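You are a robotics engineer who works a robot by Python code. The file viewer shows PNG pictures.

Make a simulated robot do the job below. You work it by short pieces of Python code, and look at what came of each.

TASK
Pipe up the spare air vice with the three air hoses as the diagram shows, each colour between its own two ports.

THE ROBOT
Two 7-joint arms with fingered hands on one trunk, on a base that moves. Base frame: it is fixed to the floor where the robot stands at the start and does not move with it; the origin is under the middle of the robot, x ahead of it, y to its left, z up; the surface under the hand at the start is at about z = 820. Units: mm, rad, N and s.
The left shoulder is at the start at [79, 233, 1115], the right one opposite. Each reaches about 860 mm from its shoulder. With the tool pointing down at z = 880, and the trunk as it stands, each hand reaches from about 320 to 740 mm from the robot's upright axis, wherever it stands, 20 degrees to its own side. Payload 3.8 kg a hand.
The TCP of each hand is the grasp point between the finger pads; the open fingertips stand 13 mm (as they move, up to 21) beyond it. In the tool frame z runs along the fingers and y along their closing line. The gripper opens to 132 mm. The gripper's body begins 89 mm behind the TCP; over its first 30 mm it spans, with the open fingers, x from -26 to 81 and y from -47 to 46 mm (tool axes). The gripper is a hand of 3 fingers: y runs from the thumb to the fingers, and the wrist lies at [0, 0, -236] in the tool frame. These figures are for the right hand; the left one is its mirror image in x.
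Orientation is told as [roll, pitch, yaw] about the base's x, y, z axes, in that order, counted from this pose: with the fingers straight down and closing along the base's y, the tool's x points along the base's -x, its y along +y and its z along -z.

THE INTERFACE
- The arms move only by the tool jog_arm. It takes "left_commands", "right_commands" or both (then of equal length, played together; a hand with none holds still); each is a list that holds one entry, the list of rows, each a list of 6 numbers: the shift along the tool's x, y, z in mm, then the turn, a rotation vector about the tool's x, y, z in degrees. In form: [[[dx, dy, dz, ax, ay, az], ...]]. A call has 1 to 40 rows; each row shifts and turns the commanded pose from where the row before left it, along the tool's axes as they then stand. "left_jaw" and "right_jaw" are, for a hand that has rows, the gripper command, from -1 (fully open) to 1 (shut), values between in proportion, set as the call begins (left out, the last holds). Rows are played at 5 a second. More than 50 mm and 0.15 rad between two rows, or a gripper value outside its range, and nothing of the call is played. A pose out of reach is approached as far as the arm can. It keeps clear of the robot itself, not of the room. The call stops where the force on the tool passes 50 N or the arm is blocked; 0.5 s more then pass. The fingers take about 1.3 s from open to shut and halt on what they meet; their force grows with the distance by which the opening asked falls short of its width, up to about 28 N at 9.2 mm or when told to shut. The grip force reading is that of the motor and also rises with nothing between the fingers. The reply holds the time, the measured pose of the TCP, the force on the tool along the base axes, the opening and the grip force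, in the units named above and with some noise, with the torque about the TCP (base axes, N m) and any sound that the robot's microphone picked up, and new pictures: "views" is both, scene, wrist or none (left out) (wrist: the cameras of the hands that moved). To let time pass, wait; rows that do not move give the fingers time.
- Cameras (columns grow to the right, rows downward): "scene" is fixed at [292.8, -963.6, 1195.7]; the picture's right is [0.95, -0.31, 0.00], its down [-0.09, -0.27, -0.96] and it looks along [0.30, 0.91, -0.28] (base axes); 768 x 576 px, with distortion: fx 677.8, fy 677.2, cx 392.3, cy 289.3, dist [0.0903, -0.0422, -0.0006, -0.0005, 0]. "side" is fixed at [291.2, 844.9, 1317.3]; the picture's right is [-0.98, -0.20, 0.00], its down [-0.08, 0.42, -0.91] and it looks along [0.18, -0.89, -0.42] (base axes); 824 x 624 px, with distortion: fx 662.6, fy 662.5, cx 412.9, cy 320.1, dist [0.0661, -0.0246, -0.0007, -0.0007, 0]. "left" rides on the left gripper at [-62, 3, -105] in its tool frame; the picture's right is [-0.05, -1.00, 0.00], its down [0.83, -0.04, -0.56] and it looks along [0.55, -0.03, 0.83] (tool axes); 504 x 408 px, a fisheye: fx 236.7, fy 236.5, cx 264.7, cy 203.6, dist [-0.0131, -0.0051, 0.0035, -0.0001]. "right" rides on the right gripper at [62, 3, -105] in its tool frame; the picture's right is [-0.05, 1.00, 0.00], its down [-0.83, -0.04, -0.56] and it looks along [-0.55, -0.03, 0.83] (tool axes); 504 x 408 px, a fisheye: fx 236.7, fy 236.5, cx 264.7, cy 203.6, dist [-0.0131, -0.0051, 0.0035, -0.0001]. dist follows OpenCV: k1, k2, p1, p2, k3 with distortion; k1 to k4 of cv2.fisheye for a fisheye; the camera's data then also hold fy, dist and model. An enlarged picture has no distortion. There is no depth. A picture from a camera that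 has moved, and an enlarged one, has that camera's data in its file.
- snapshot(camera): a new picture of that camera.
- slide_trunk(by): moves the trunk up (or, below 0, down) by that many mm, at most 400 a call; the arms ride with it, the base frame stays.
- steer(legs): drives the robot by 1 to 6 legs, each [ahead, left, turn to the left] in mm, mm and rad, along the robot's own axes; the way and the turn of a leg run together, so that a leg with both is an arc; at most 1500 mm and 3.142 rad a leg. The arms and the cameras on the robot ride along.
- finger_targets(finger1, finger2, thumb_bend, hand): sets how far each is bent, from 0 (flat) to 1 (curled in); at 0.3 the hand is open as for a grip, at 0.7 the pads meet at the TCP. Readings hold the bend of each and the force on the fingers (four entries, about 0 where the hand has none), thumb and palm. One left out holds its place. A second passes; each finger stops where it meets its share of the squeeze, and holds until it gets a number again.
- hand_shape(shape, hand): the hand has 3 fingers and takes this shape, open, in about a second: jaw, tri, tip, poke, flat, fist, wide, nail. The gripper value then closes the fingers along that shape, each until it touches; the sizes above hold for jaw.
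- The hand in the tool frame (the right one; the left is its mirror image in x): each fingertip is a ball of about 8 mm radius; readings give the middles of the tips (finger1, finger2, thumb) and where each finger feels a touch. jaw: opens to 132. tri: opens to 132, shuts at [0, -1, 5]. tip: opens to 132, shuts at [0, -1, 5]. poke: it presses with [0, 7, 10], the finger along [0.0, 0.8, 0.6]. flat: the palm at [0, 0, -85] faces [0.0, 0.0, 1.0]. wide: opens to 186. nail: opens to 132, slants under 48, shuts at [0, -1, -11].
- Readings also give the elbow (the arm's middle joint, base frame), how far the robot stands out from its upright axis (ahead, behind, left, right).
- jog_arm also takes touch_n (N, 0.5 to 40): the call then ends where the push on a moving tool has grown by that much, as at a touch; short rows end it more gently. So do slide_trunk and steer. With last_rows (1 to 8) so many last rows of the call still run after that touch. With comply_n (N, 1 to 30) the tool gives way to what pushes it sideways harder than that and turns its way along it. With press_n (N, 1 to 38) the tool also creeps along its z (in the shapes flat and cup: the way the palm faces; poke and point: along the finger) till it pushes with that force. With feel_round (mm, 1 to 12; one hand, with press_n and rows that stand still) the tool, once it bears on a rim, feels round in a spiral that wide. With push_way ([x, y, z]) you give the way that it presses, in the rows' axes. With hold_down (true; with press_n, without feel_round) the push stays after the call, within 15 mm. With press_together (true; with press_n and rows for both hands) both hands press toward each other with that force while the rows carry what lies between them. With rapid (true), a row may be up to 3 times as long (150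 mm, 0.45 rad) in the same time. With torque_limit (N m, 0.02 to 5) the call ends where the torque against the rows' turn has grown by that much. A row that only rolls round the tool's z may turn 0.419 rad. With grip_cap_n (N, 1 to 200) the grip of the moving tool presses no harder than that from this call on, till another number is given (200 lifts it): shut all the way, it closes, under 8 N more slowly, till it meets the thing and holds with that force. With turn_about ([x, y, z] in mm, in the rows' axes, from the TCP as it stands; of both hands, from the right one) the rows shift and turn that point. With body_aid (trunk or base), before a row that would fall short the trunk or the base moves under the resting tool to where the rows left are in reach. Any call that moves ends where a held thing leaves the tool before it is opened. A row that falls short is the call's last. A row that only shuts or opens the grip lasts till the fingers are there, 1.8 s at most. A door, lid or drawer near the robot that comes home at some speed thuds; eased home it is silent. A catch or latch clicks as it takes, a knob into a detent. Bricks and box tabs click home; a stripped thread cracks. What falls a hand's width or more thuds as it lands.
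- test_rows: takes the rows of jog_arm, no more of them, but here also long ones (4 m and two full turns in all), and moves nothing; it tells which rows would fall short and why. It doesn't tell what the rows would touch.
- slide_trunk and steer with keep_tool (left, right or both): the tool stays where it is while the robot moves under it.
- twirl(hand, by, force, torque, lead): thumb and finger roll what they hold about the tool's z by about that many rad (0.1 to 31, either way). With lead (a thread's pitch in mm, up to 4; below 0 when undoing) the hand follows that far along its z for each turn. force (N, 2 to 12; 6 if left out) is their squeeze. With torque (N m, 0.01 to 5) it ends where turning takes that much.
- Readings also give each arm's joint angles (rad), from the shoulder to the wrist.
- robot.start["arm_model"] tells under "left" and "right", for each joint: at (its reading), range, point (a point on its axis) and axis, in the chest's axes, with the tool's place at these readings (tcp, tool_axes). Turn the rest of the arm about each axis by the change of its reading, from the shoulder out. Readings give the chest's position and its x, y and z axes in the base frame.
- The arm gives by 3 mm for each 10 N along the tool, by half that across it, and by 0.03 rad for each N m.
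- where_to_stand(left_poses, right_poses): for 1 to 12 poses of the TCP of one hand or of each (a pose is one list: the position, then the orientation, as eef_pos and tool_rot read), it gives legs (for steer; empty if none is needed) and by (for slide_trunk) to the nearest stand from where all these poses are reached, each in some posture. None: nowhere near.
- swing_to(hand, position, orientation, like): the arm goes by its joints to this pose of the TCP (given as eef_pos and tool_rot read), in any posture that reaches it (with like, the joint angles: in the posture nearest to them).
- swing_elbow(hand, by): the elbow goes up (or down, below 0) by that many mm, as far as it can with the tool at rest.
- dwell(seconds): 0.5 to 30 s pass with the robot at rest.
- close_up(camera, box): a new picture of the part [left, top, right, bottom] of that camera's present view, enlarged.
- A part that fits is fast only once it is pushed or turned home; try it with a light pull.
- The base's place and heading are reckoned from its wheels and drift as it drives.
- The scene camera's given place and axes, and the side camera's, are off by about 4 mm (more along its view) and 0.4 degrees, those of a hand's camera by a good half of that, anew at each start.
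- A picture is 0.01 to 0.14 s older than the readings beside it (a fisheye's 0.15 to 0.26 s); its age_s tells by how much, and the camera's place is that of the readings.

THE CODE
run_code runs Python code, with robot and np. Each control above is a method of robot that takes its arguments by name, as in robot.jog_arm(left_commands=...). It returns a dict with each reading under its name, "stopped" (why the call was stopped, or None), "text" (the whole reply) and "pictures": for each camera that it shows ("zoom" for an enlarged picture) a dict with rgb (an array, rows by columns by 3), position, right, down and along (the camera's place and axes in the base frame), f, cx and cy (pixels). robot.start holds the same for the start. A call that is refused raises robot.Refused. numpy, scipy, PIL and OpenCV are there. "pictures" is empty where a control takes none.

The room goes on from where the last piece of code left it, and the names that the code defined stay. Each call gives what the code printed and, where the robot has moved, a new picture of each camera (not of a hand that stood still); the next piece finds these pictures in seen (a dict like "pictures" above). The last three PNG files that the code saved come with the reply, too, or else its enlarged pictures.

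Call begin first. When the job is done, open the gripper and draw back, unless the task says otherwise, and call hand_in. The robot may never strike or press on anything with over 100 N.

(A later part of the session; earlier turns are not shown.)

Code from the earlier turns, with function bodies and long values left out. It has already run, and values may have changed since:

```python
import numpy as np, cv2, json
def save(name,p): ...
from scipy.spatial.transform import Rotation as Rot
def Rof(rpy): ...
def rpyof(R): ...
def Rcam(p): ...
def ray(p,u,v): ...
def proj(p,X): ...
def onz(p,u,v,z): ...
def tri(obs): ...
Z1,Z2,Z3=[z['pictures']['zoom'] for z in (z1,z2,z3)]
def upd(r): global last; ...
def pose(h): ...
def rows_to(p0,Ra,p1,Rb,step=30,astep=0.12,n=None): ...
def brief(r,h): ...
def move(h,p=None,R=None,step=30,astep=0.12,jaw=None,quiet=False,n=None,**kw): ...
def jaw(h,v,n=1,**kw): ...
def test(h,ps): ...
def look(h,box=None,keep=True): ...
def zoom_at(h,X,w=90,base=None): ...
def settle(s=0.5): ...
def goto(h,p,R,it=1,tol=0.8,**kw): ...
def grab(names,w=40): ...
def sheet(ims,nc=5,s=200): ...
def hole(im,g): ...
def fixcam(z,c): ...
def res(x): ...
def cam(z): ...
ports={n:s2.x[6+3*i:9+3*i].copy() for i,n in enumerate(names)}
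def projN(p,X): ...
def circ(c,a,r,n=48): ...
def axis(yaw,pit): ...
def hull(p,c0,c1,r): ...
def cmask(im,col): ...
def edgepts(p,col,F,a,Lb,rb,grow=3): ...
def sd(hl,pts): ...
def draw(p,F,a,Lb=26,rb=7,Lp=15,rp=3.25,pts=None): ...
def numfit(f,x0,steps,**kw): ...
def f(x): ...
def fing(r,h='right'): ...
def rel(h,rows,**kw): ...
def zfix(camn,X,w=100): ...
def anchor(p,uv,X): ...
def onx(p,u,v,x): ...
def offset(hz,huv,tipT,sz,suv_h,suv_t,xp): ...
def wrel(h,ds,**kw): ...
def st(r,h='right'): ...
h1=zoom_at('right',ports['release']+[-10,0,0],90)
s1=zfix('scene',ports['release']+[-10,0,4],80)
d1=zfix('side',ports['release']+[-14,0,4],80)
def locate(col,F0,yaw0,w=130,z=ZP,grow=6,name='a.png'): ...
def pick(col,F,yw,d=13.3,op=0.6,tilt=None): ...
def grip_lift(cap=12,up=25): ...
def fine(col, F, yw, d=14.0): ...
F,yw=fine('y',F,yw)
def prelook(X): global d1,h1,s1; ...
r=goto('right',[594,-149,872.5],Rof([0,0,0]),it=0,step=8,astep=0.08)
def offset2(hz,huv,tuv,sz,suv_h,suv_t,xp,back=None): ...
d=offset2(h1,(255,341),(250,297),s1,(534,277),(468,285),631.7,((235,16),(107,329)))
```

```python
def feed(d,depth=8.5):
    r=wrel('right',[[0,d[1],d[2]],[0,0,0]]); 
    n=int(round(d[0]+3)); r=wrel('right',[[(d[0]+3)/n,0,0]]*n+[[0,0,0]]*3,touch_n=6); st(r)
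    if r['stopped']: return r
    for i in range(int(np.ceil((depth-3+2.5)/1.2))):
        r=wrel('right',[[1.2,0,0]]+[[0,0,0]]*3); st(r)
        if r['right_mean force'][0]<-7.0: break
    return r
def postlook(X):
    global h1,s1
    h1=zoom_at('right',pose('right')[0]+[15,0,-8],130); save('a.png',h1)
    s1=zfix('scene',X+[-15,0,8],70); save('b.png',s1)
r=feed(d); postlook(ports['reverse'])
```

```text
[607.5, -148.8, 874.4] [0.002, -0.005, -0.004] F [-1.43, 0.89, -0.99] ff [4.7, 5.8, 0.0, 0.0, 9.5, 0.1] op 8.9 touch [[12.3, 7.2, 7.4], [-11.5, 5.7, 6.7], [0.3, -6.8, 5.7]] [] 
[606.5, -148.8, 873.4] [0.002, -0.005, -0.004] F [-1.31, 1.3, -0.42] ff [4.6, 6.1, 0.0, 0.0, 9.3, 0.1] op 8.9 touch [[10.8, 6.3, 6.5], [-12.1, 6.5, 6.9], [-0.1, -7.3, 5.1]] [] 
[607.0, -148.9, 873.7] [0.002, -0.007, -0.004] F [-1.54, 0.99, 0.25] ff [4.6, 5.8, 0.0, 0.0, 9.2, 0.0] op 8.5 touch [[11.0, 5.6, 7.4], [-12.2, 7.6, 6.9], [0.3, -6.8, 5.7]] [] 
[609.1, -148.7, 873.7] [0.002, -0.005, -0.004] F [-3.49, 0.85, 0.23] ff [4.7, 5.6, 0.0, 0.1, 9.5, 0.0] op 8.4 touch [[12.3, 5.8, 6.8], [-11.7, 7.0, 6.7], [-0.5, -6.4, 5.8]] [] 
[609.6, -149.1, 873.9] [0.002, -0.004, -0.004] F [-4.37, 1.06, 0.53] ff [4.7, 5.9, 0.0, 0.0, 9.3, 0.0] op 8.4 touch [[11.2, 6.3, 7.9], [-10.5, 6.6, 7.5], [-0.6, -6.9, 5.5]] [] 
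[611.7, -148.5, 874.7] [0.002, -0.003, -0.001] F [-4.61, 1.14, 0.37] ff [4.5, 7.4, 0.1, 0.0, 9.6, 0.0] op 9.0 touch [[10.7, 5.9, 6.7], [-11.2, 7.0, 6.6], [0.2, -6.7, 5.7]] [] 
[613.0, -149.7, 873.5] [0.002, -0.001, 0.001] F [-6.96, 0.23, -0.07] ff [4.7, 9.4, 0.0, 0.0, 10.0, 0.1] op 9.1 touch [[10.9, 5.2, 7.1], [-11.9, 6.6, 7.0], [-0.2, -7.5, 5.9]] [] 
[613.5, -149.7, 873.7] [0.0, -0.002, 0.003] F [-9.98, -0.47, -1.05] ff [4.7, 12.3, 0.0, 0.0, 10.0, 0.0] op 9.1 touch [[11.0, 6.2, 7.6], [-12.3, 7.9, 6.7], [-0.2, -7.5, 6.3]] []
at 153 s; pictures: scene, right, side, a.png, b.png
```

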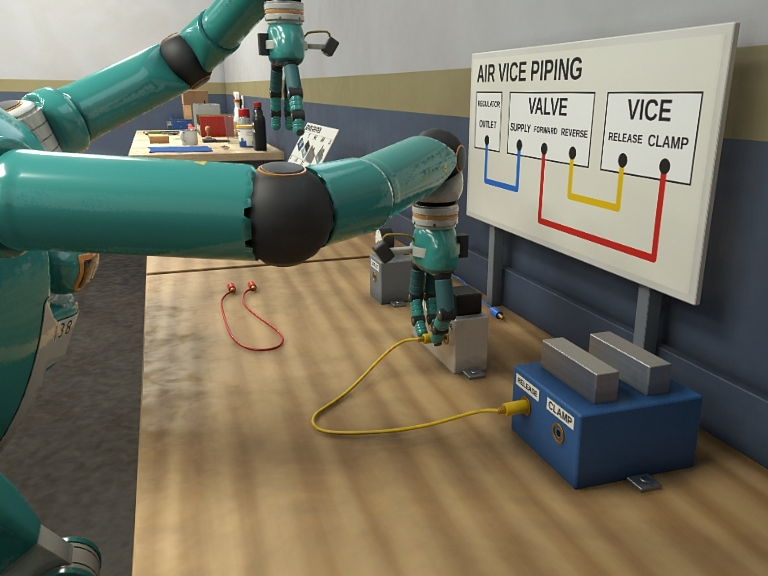

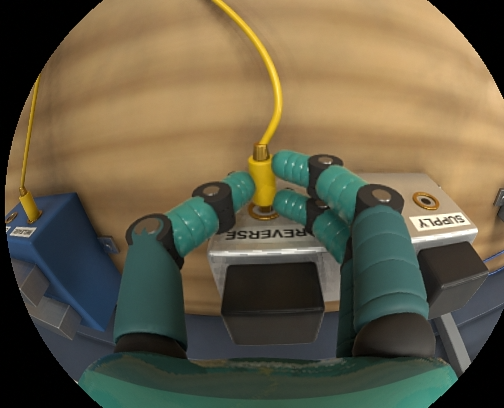

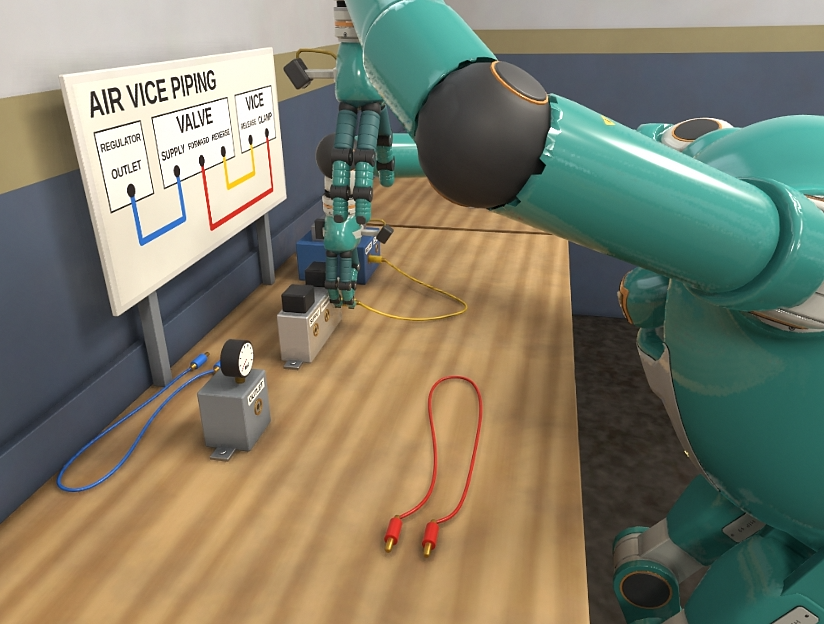

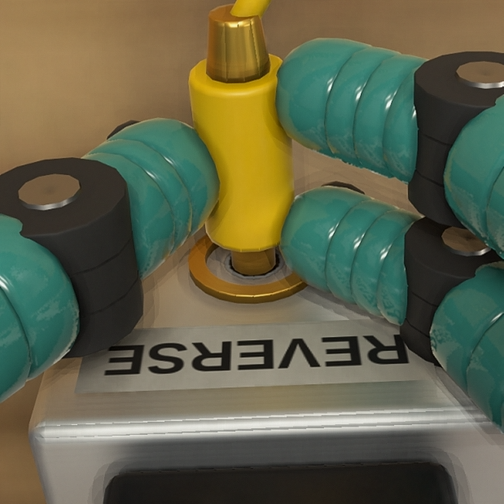

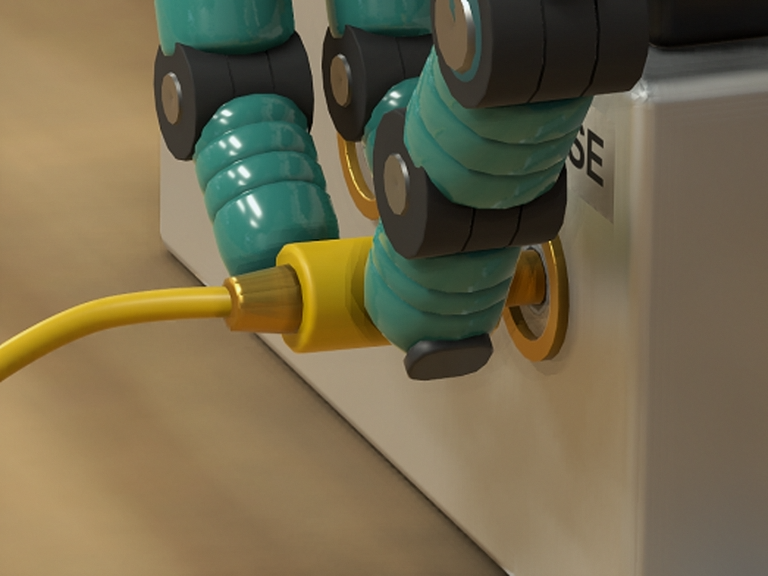

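```python
def regrip(back=8.0,down=2.0):
    for i in range(8):
        r=wrel('right',[[0,0,0]]*3)
        fx=r['right_mean force'][0]
        if fx>-2.5: break
        r=wrel('right',[[max(-2.5,(fx+1)/2.6),0,0]])
    st(r)
    r=jaw('right',0.68,n=3); st(r)
    r=wrel('right',[[-back/2,0,-down/2]]*2+[[0,0,0]]*3); st(r)
    h0=zoom_at('right',pose('right')[0]+[15,0,-8],130)
    r=jaw('right',1,n=5,grip_cap_n=14); st(r); print(r['right_fingertips'])
    h1=zoom_at('right',pose('right')[0]+[15,0,-8],130); save('c.png',np.hstack([h0['rgb'],h1['rgb']]))
def home(fmax=20,n=20):
    snapped=False
    for i in range(n):
        r=wrel('right',[[1.2,0,0]]+[[0,0,0]]*3); st(r)
        if snapped: break
        if 'snap' in r['text'] or 'click' in r['text']: snapped=True
        if r['right_mean force'][0]<-fmax: break
    return snapped
regrip()
print(home()); postlook(ports['reverse'])
```

```text
[613.0, -149.7, 873.5] [0.002, -0.008, -0.005] F [-1.2, 0.27, -0.14] ff [4.4, 9.1, 0.0, 0.0, 9.9, 0.0] op 9.1 touch [[11.3, 5.8, 6.8], [-11.6, 7.0, 6.4], [0.3, -7.2, 6.0]] [] 
[612.7, -147.8, 874.5] [0.003, -0.004, -0.003] F [-1.87, -0.45, -0.18] ff [0.0, 2.2, 0.1, 0.0, 0.0, 0.1] op 20.6 touch [None, [-19.4, 37.9, -17.6], None] [] 
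[605.1, -149.0, 872.7] [0.002, -0.005, -0.008] F [0.08, -0.04, 0.07] ff [0.0, 0.1, 0.0, 0.0, 0.1, 0.0] op 20.0 touch None [] 
[604.9, -148.7, 872.7] [0.003, -0.004, -0.006] F [-0.13, -0.02, 0.0] ff [3.0, 4.9, 0.0, 0.0, 7.2, 0.1] op 6.7 touch [[8.9, 4.0, 6.6], [-12.2, 6.4, 7.5], [0.5, -6.9, 6.0]] [] 
[[12.4, 9.0, 5.0], [-11.9, 12.0, 5.7], [0.0, -12.4, 3.5]]
[604.9, -148.8, 872.8] [0.003, -0.004, -0.006] F [-1.32, 0.19, 0.11] ff [3.2, 4.8, 0.0, 0.1, 7.1, 0.0] op 6.7 touch [[9.1, 4.3, 7.0], [-11.8, 6.8, 6.7], [-0.1, -5.4, 6.1]] [] 
[605.4, -148.5, 872.7] [0.003, -0.004, -0.005] F [-3.41, 0.7, 0.97] ff [2.8, 4.0, 0.1, 0.0, 5.6, 0.1] op 5.4 touch [[6.0, 5.2, 7.3], [-11.4, 7.1, 8.2], [-0.5, -3.6, 6.3]] [] 
[605.8, -148.7, 872.8] [0.001, 0.0, -0.002] F [-6.1, 0.82, 1.78] ff [3.9, 2.9, 0.0, 0.0, 3.9, 0.1] op 5.2 touch [[6.4, 5.9, 8.9], [-12.0, 7.5, 7.7], [-1.4, -4.9, 8.1]] [] 
[605.9, -148.7, 872.8] [0.001, 0.0, -0.002] F [-7.09, 1.11, 1.86] ff [4.4, 3.0, 0.0, 0.1, 3.9, 0.0] op 5.2 touch [[6.7, 5.9, 9.1], [-12.6, 6.2, 8.2], [-0.9, -4.0, 8.6]] [] 
[606.4, -148.4, 874.7] [0.002, 0.004, -0.003] F [-10.81, -0.07, 2.81] ff [8.5, 2.8, 0.1, 0.1, 5.2, 0.1] op 5.2 touch [[6.4, 6.3, 11.1], [-11.6, 7.4, 7.6], [-1.4, -4.5, 7.9]] [] 
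[606.5, -148.3, 874.8] [0.002, 0.006, -0.001] F [-13.43, -0.27, 2.43] ff [10.5, 2.7, 0.0, 0.0, 5.1, 0.1] op 5.2 touch [[7.1, 5.7, 10.5], [-11.1, 5.7, 7.7], [-1.3, -5.1, 8.4]] [] 
[606.5, -148.3, 874.9] [0.002, 0.006, -0.001] F [-12.79, -0.06, 2.69] ff [10.5, 2.6, 0.0, 0.0, 5.2, 0.0] op 5.5 touch [[6.2, 6.6, 10.8], [-12.0, 6.0, 8.0], [-1.1, -4.8, 8.1]] [] 
[606.7, -147.9, 875.0] [0.0, 0.009, 0.002] F [-15.91, -1.08, 3.02] ff [13.2, 2.5, 0.0, 0.1, 5.2, 0.0] op 5.4 touch [[6.1, 6.5, 11.5], [-11.4, 6.4, 7.8], [-1.5, -4.6, 6.6]] [] 
[605.0, -146.7, 875.0] [0.0, 0.009, 0.002] F [-18.34, -1.22, 4.13] ff [14.7, 2.5, 0.1, 0.0, 7.1, 0.0] op 4.7 touch [[7.2, 5.8, 12.3], [-11.4, 6.9, 8.4], [-0.8, -4.7, 7.5]] [] 
[605.4, -146.7, 875.2] [0.0, 0.01, 0.004] F [-20.37, -1.57, 4.75] ff [17.8, 2.4, 0.0, 0.0, 7.5, 0.1] op 4.7 touch [[7.0, 6.0, 11.6], [-10.5, 6.7, 8.1], [-1.0, -4.4, 7.5]] [] 
False
at 170 s; pictures: scene, right, side, c.png, a.png, b.png
```

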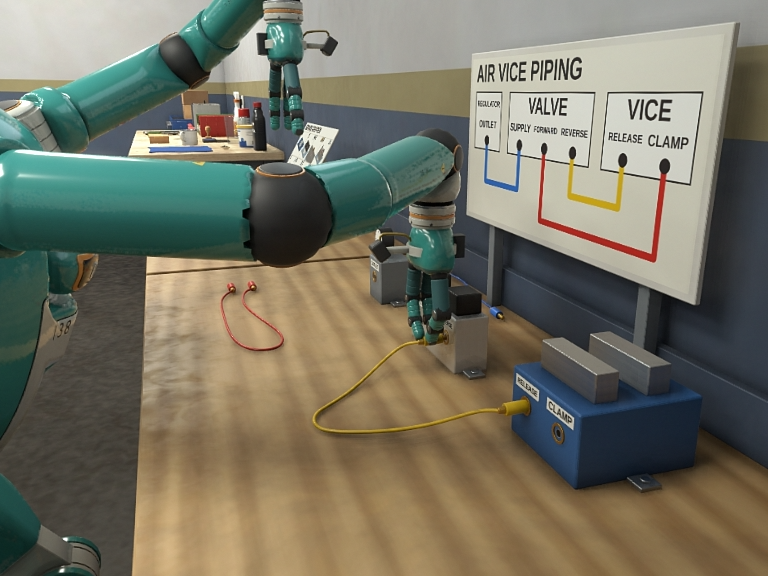

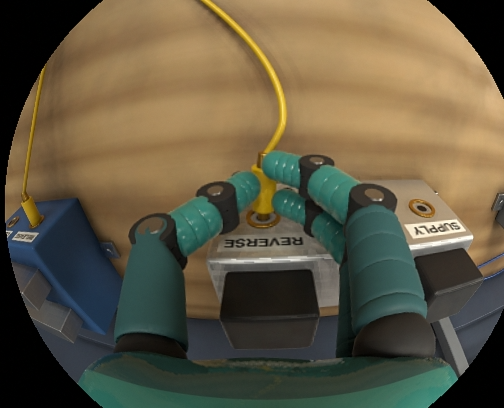

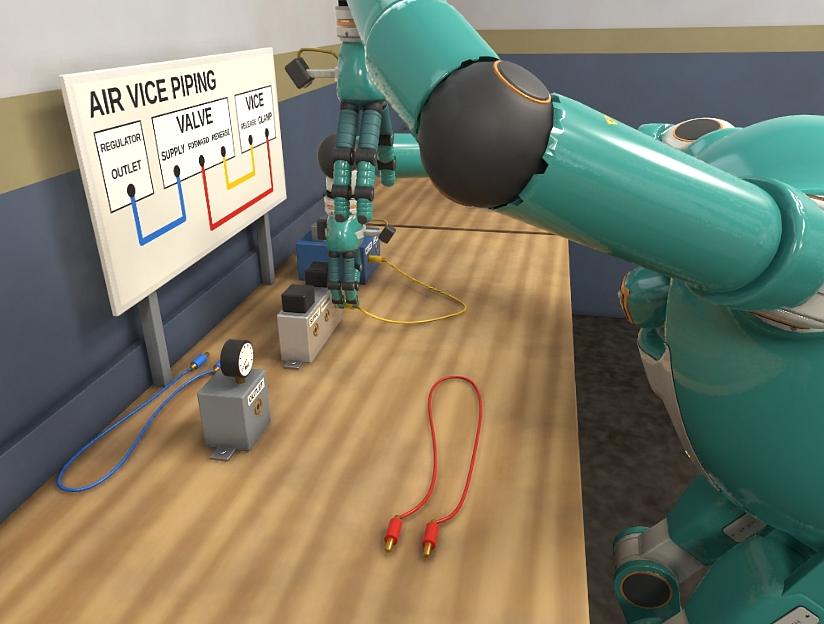

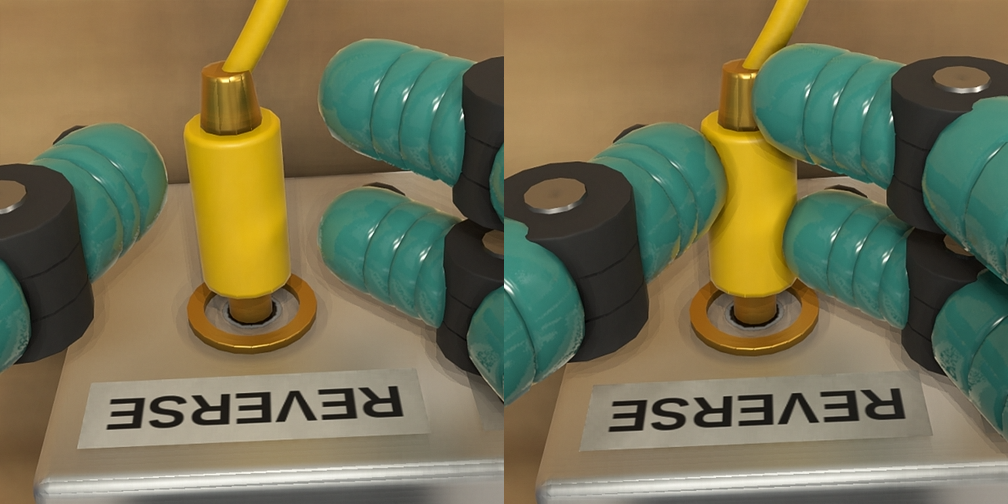

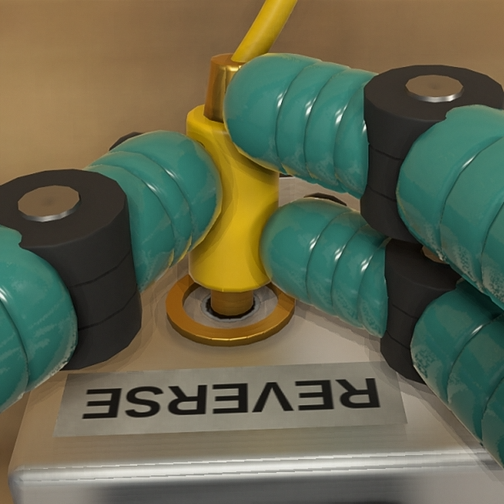

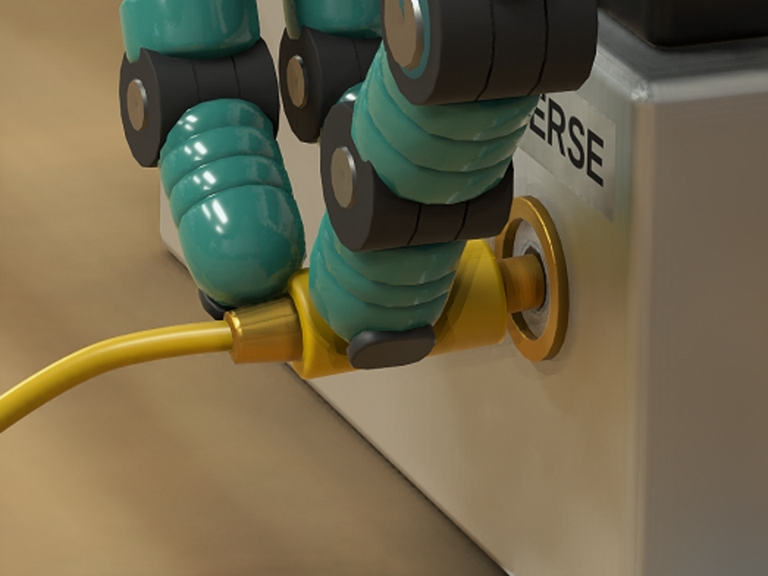

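```python
def unload():
    for i in range(8):
        r=wrel('right',[[0,0,0]]*3)
        fx=r['right_mean force'][0]
        if fx>-2.5: break
        r=wrel('right',[[max(-3,(fx+1)/2.2),0,0]])
    st(r)
unload()
r=jaw('right',0.68,n=3); st(r)
r=wrel('right',[[0,0,-2]]*2+[[0,0,0]]*3); st(r)
postlook(ports['reverse']); d1=zfix('side',ports['reverse']+[-18,0,5],70); save('c.png',d1)
```

```text
[606.6, -148.3, 875.8] [0.003, -0.007, -0.007] F [-1.17, 0.74, 3.8] ff [2.7, 3.0, 0.0, 0.0, 4.5, 0.0] op 4.6 touch [[6.4, 5.1, 8.6], [-11.2, 6.6, 8.6], [-0.1, -3.6, 8.0]] [] 
[606.2, -148.2, 872.9] [0.002, -0.005, -0.006] F [-0.58, 0.18, 1.37] ff [0.1, 0.1, 0.0, 0.0, 0.0, 0.1] op 20.4 touch None [] 
[606.3, -146.3, 868.7] [0.002, -0.005, -0.006] F [0.25, -0.03, -0.13] ff [0.0, 0.1, 0.1, 0.0, 0.0, 0.1] op 20.4 touch None []
at 177 s; pictures: scene, right, side, a.png, b.png, c.png
```

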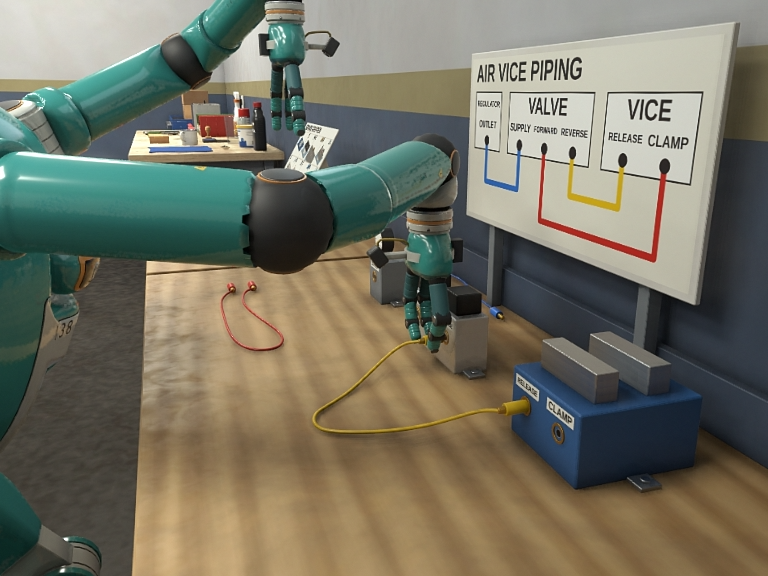

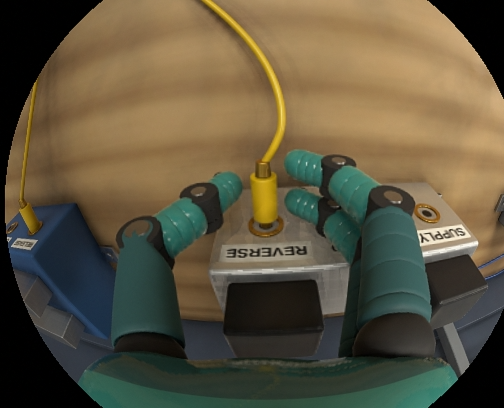

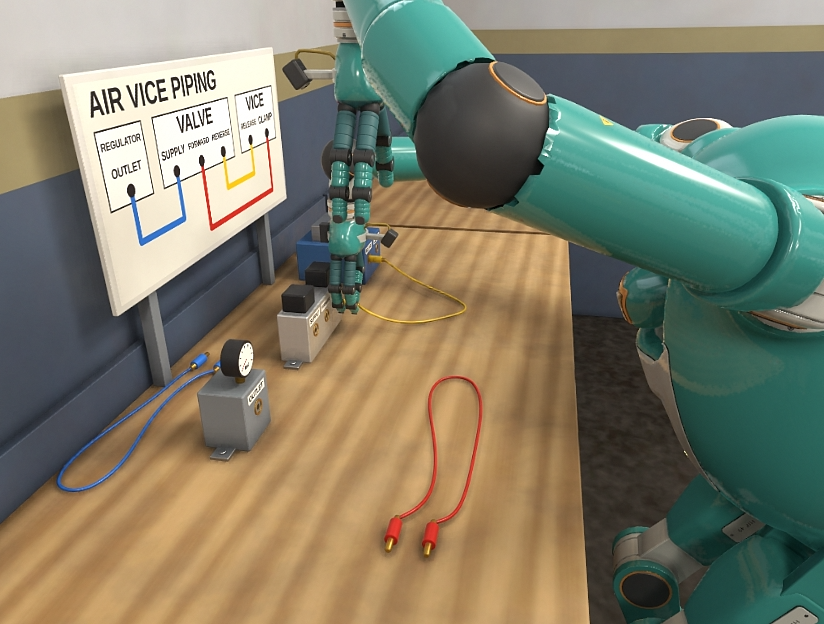

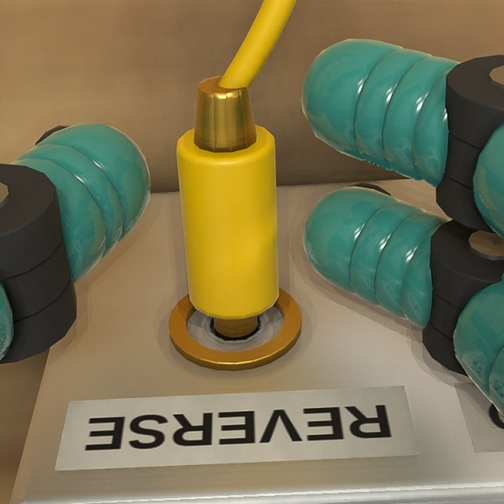

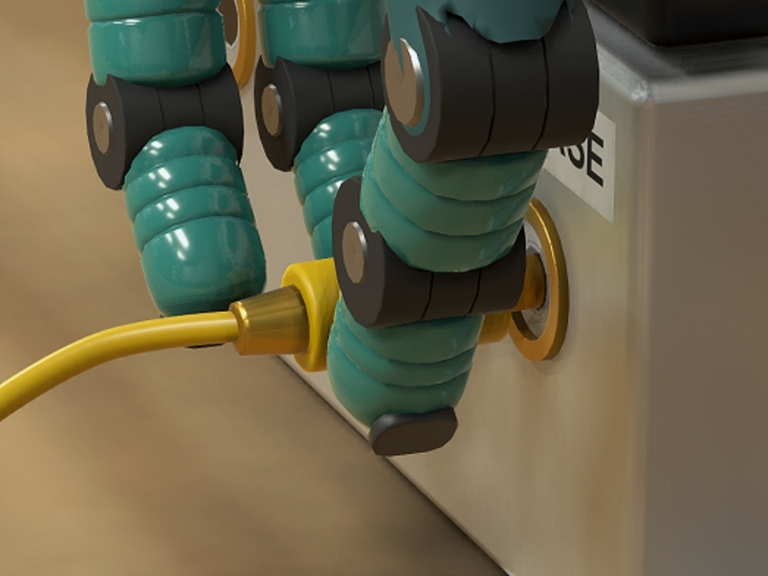

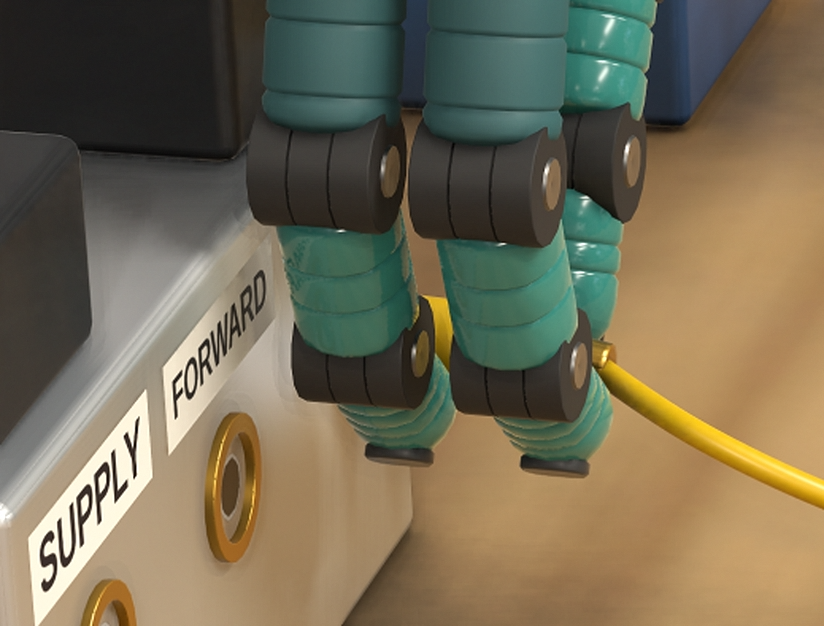

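```python
r=jaw('right',1,n=5,grip_cap_n=14); st(r); print(r['right_fingertips'])
for i in range(3):
    r=wrel('right',[[0,0,0]]*3); st(r)
postlook(ports['reverse'])
```

```text
[606.1, -146.4, 868.6] [0.002, -0.003, -0.006] F [-0.17, 0.05, -0.08] ff [4.3, 6.5, 0.1, 0.0, 13.0, 0.0] op 6.9 touch [[9.8, 4.6, 4.3], [-11.8, 7.1, 5.3], [-0.9, -7.1, 3.8]] [] 
[[11.8, 9.2, 5.5], [-11.8, 13.0, 5.0], [0.0, -12.3, 3.8]]
[606.1, -146.4, 868.6] [0.002, -0.003, -0.006] F [-0.75, -0.22, -0.05] ff [4.2, 6.7, 0.0, 0.1, 13.1, 0.0] op 7.3 touch [[9.5, 4.0, 4.6], [-12.0, 7.2, 4.8], [1.1, -7.4, 3.9]] [] 
[606.1, -146.4, 868.6] [0.002, -0.003, -0.006] F [-0.58, -0.18, 0.07] ff [4.2, 6.7, 0.0, 0.0, 13.2, 0.0] op 7.3 touch [[9.8, 3.9, 4.7], [-11.6, 7.1, 4.5], [-0.7, -6.5, 4.1]] [] 
[606.1, -146.4, 868.6] [0.002, -0.003, -0.006] F [-0.42, -0.23, 0.01] ff [4.2, 6.7, 0.1, 0.0, 13.2, 0.0] op 7.3 touch [[10.1, 4.0, 5.4], [-11.9, 6.6, 4.8], [0.2, -7.2, 4.7]] []
at 181 s; pictures: scene, right, side, a.png, b.png
```

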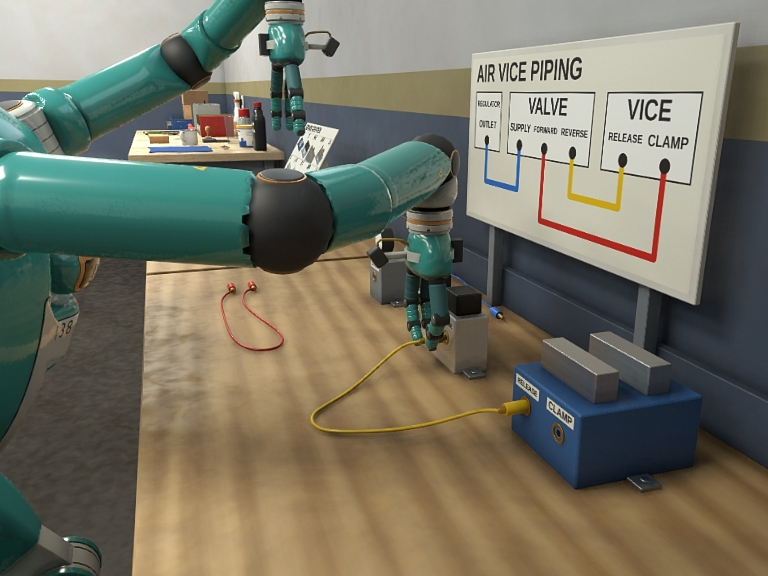

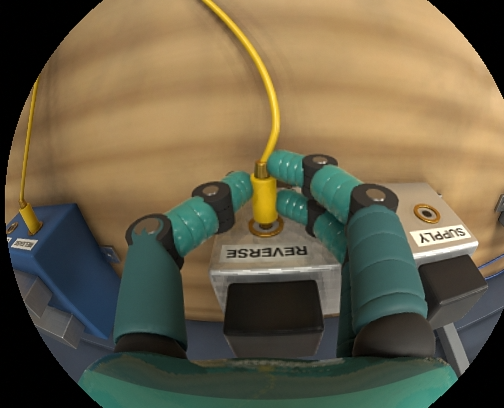

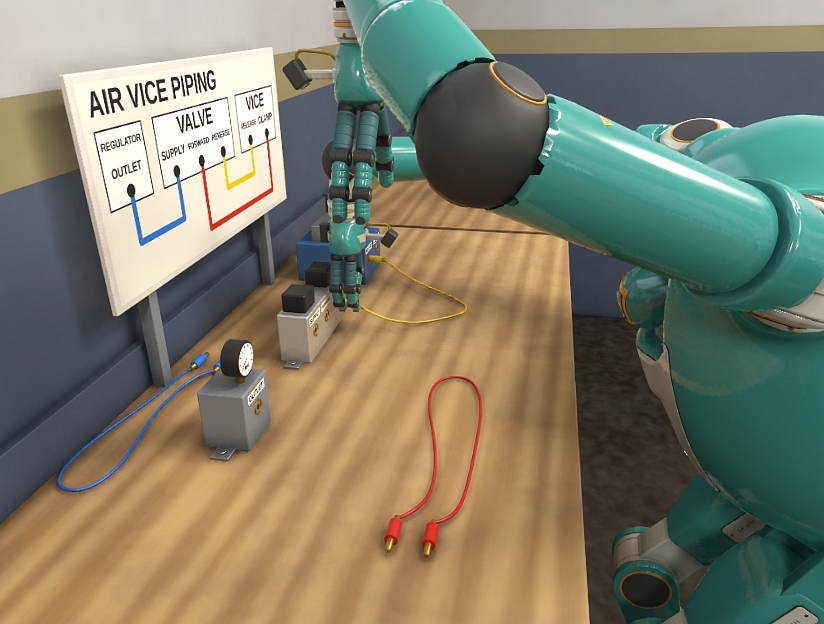

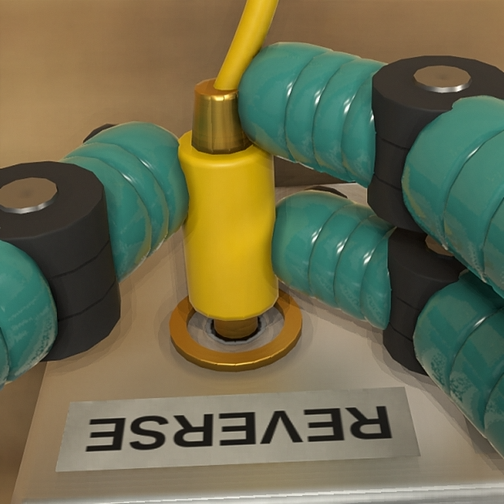

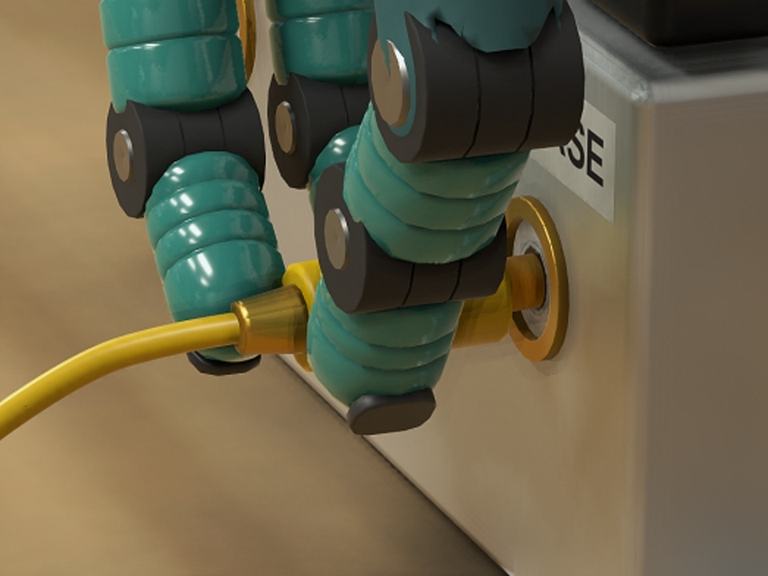

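```python
r=wrel('right',[[0,0,1.0]]+[[0,0,0]]*3); st(r)
print(home()); postlook(ports['reverse'])
```

```text
[606.4, -147.7, 869.1] [0.002, -0.003, -0.006] F [-0.81, -0.01, -0.18] ff [4.3, 6.7, 0.1, 0.0, 13.0, 0.0] op 7.2 touch [[9.7, 4.0, 4.8], [-11.1, 7.6, 5.0], [0.3, -6.8, 5.2]] [] 
[606.7, -148.0, 869.5] [0.003, 0.001, -0.005] F [-4.05, 0.45, -0.37] ff [4.8, 7.0, 0.0, 0.0, 13.0, 0.1] op 7.2 touch [[9.3, 3.8, 5.1], [-12.1, 6.9, 4.6], [-0.3, -6.9, 3.1]] [] 
[606.9, -147.6, 869.1] [0.003, 0.001, -0.005] F [-5.3, -0.81, 0.31] ff [5.0, 6.3, 0.1, 0.0, 13.4, 0.0] op 7.2 touch [[10.1, 3.9, 5.3], [-11.7, 7.4, 5.4], [-0.1, -6.8, 4.6]] [] 
[607.3, -147.5, 869.4] [0.003, 0.003, -0.005] F [-8.81, -0.71, 0.3] ff [5.6, 6.4, 0.0, 0.0, 13.5, 0.0] op 7.2 touch [[10.1, 4.3, 5.5], [-12.4, 6.5, 5.0], [-0.1, -6.8, 5.3]] [] 
[606.8, -148.5, 870.1] [0.001, 0.006, -0.006] F [-10.57, -0.29, 0.09] ff [5.9, 6.4, 0.1, 0.0, 13.5, 0.1] op 7.2 touch [[8.4, 4.3, 3.7], [-12.0, 6.8, 4.8], [-0.5, -6.7, 4.2]] [] 
[608.1, -148.8, 869.1] [0.002, 0.007, -0.005] F [-12.08, -0.53, -0.19] ff [6.3, 6.5, 0.0, 0.1, 13.7, 0.1] op 7.2 touch [[8.7, 4.1, 4.1], [-12.0, 6.6, 4.7], [0.1, -6.6, 4.0]] [] 
[608.6, -148.8, 868.7] [0.001, 0.005, 0.001] F [-13.94, -0.34, 0.46] ff [6.7, 6.5, 0.0, 0.0, 13.8, 0.0] op 7.2 touch [[9.3, 4.9, 4.8], [-10.8, 6.5, 4.9], [0.1, -7.3, 4.5]] [] 
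[607.5, -148.5, 868.8] [0.001, 0.005, 0.001] F [-14.44, -0.56, -0.35] ff [6.9, 6.6, 0.0, 0.0, 13.6, 0.0] op 7.2 touch [[9.0, 4.8, 4.9], [-12.3, 6.5, 4.1], [-0.5, -6.7, 3.2]] [] 
[612.1, -148.0, 869.0] [0.0, 0.003, 0.001] F [-13.22, -0.22, 0.58] ff [6.3, 9.0, 0.0, 0.1, 13.8, 0.0] op 7.2 touch [[8.6, 4.1, 4.8], [-12.2, 6.3, 5.3], [0.3, -7.1, 3.7]] ['heard: snap'] 
[612.5, -148.0, 869.2] [0.0, 0.003, 0.002] F [-16.07, -1.26, -0.77] ff [6.5, 11.0, 0.0, 0.0, 14.1, 0.0] op 7.2 touch [[8.9, 3.7, 4.8], [-12.3, 6.1, 5.4], [-0.6, -6.6, 3.9]] [] 
True
at 190 s; pictures: scene, right, side, a.png, b.png
```

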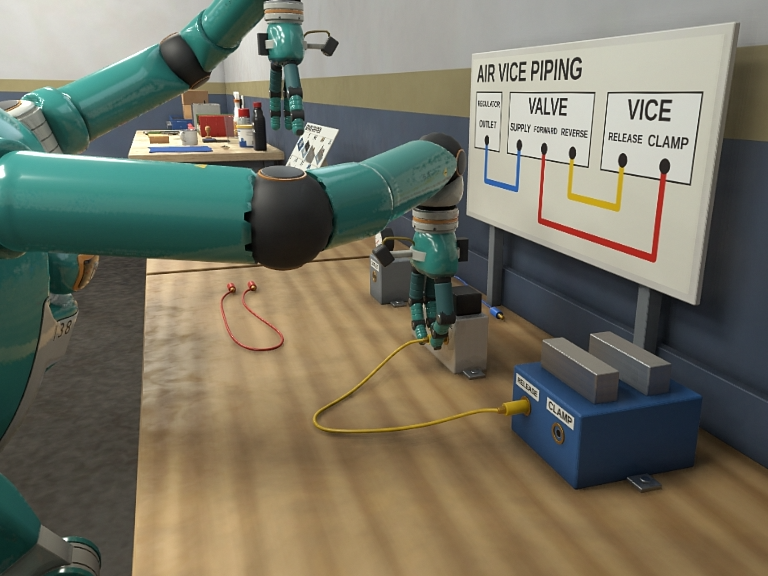

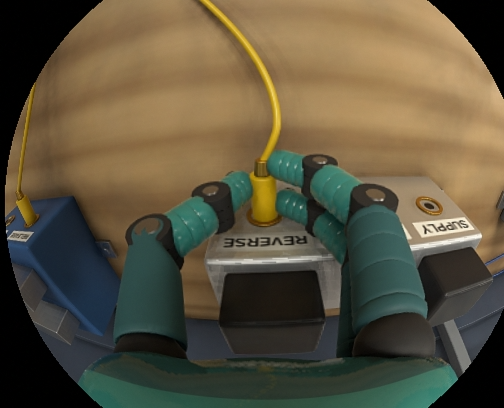

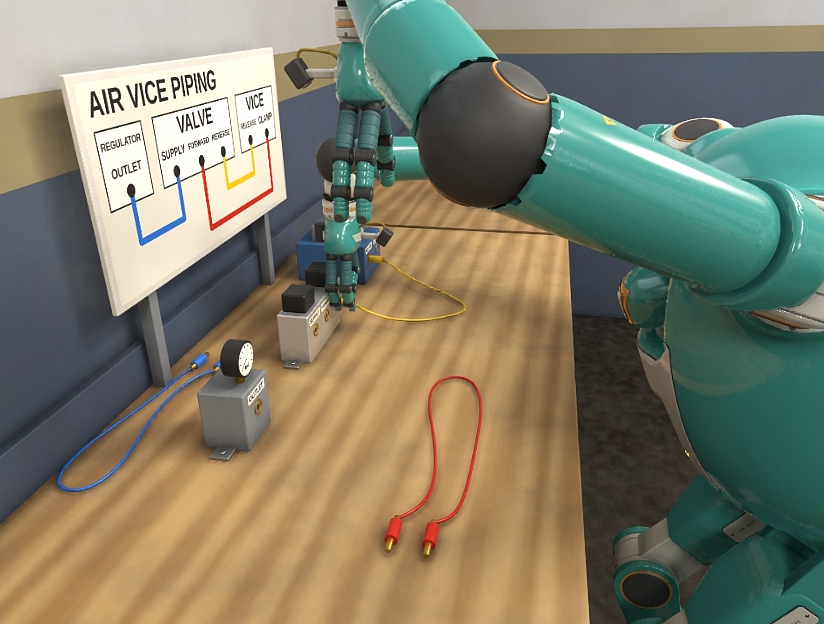

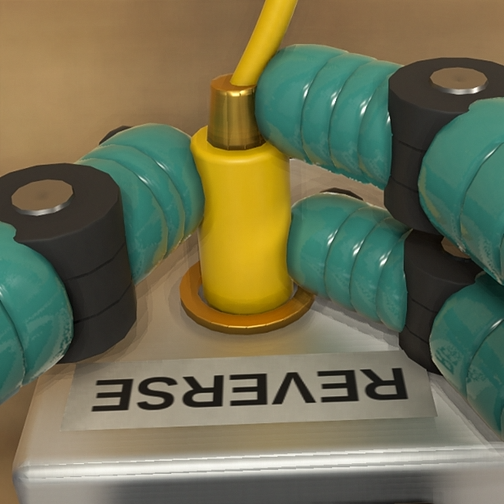

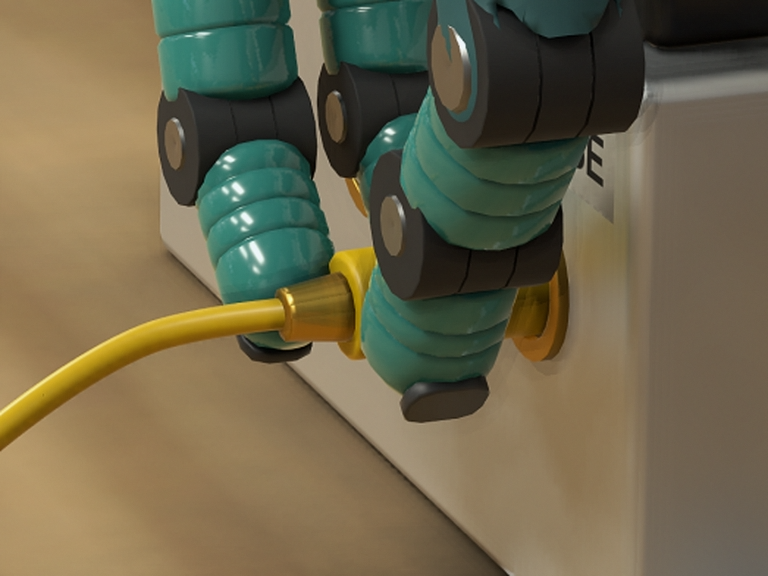

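```python
def finish(X,pull=4.0):
    unload()
    for i in range(8):
        r=wrel('right',[[-0.8,0,0]]+[[0,0,0]]*3)
        if r['right_mean force'][0]>pull: break
    st(r)
    r=wrel('right',[[1.2,0,0]]+[[0,0,0]]*3); st(r)
    r=jaw('right',0.64,n=3); st(r)
    r=wrel('right',[[-4,0,3]]+[[-3,0,10]]*3+[[0,0,0]]*3); st(r)
    save('a.png',zoom_at('right',X+[-10,0,0],90)); save('b.png',zfix('scene',X+[-10,0,4],70)); save('c.png',zfix('side',X+[-14,0,4],70))
finish(ports['reverse'])
```

```text
[611.8, -148.1, 869.1] [0.002, -0.004, -0.006] F [-0.85, -0.83, -0.47] ff [5.3, 8.0, 0.0, 0.0, 13.5, 0.0] op 7.2 touch [[9.8, 3.7, 4.7], [-11.5, 7.0, 5.3], [0.0, -7.6, 4.2]] [] 
[610.6, -148.9, 870.0] [0.003, -0.008, -0.008] F [5.19, 1.12, -1.24] ff [5.3, 7.8, 0.0, 0.0, 12.5, 0.0] op 6.9 touch [[9.9, 3.6, 4.7], [-12.4, 6.9, 5.2], [0.7, -6.6, 4.5]] [] 
[610.7, -148.8, 869.9] [0.001, -0.006, -0.007] F [3.08, 0.66, -0.17] ff [5.2, 7.6, 0.0, 0.0, 13.3, 0.0] op 6.9 touch [[9.3, 3.7, 5.0], [-12.0, 6.8, 5.4], [-0.1, -6.7, 4.1]] [] 
[610.6, -149.0, 870.2] [0.001, -0.005, -0.007] F [1.08, 0.1, -0.16] ff [0.1, 0.0, 0.0, 0.0, 0.0, 0.0] op 25.3 touch None [] 
[597.2, -149.6, 902.8] [0.001, -0.006, -0.007] F [-0.16, 0.08, 0.14] ff [0.0, 0.0, 0.0, 0.0, 0.1, 0.0] op 25.3 touch None []
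at 201 s; pictures: scene, right, side, a.png, b.png, c.png
```

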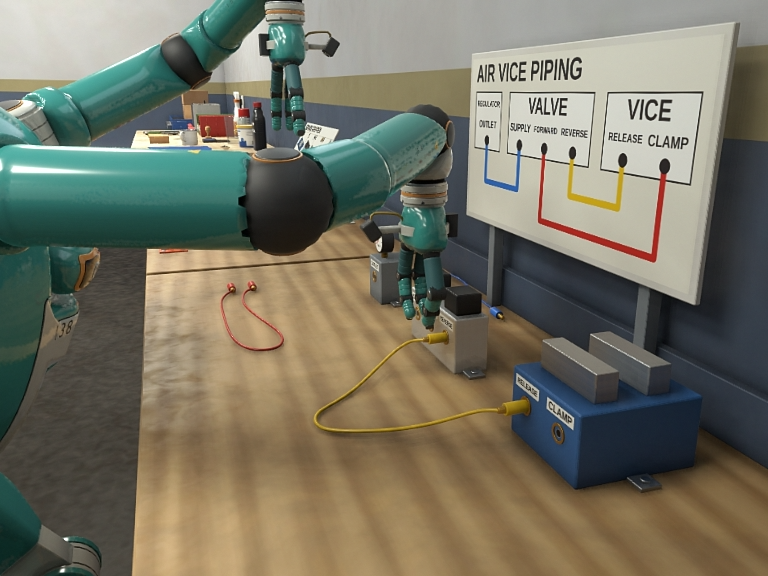

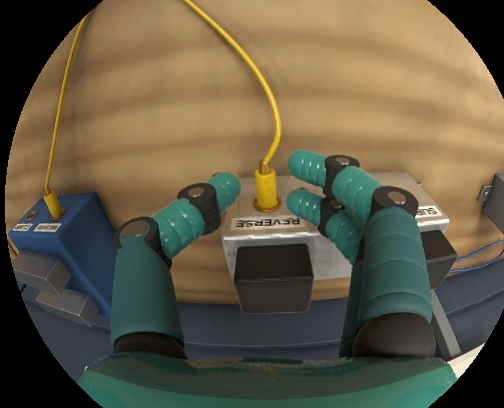

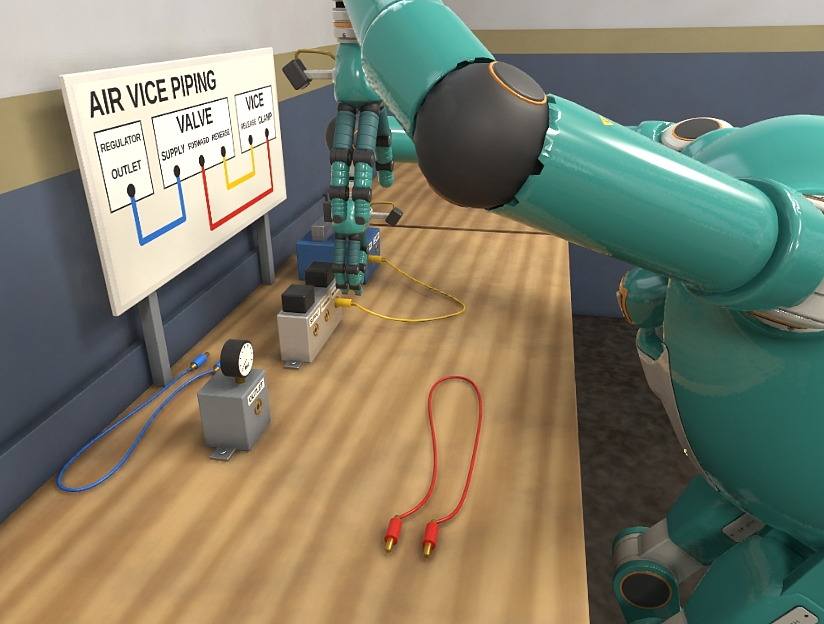

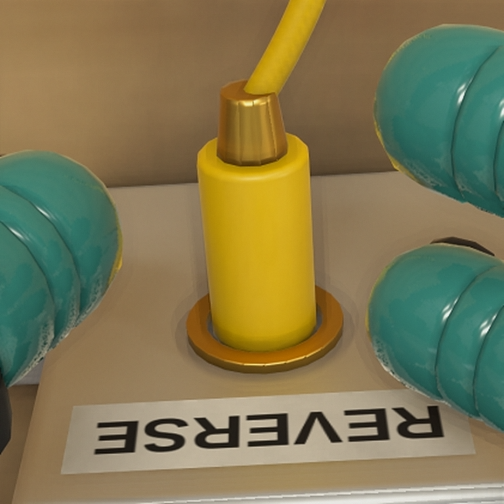

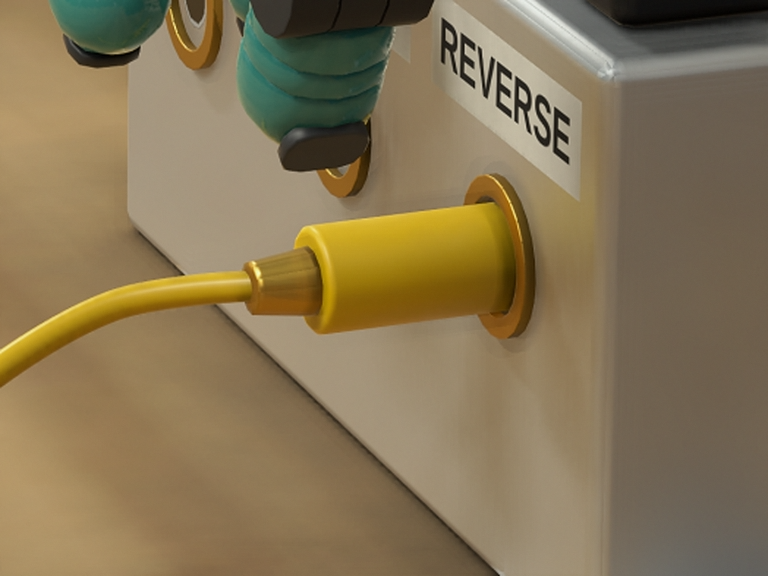

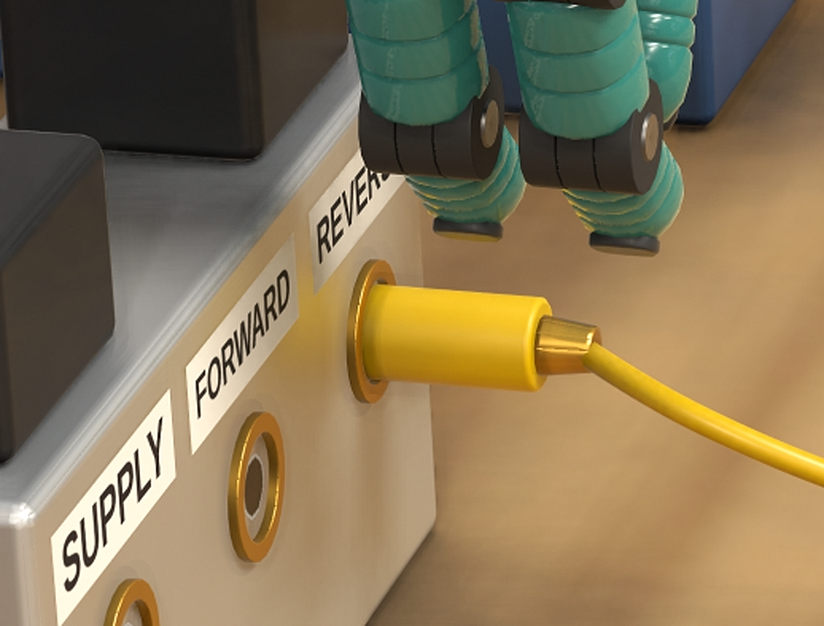

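```python
goto('right',[520,-120,960],Rof([0,0,0]),it=0)
print(test('left',[([380,420,1100],Rof([0,0,0])),([260,500,1050],Rof([0,0,0.3]))]))
print(test('right',[([450,100,930],Rof([0,0,1.0])),([420,325,880],Rof([0,0,1.57])),([420,325,835],Rof([0,0,1.57]))]))
def ps(p,R): return [float(v) for v in list(p)+list(rpyof(R))]
print(robot.where_to_stand(right_poses=[ps([420,325,835],Rof([0,0,1.57])),ps([420,325,900],Rof([0,0,1.57]))])['text'])
print(robot.where_to_stand(right_poses=[ps([420,325,835],Rof([0,0,1.57])),ps([615,-436,870],Rof([0,0,0]))])['text'])
Rb_=Rot.from_rotvec([0,-0.35,0]).as_matrix()@Rof([0,0,-1.57]); print(Rb_)
print(robot.where_to_stand(right_poses=[ps([785,25,835],Rb_),ps([750,25,950],Rb_),ps([615,183,870],Rof([0,0,0])),ps([615,-39,870],Rof([0,0,0]))])['text'])
```

```text
right t 202.3 pos [518.5, -122.0, 960.8] rot [0.005, 0.0, 0.001] F [0.1, 0.2, -0.5] open 25.3 gf 0.1 stop None
every row is in reach
left fingertips at the last pose, as now bent (base frame): [[249.0, 574.0, 1046.0], [226.0, 567.0, 1046.0], [282.0, 429.0, 1047.0]]
right hand would fall short: row 1, 2, 3 (row 1: the arm would meet the other arm; short by 70.0 mm and 0.297 rad; no clear posture reaches the last pose from here; it does with the base 71.0 mm ahead and 71.0 to the left; it does with the tool turned by [0.524, 0.0, 0.0] rad about the base axes; with body_aid the robot looks for a place from which the rows are in reach)
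right fingertips at the last pose, as now bent (base frame): [[400.0, 315.0, 828.0], [400.0, 339.0, 828.0], [441.0, 327.0, 829.0]]
legs: [[75.0, 150.0, 0.0]]
by: 0.0
legs: [[75.0, 75.0, 0.0], [0.0, 0.0, 0.262]]
by: 0.0
[[-0.    0.94  0.34]
 [ 1.    0.    0.  ]
 [-0.    0.34 -0.94]]
legs: [[75.0, 150.0, 0.0], [0.0, 0.0, 0.262]]
by: 0.0
at 202 s; pictures: scene, right, side
```

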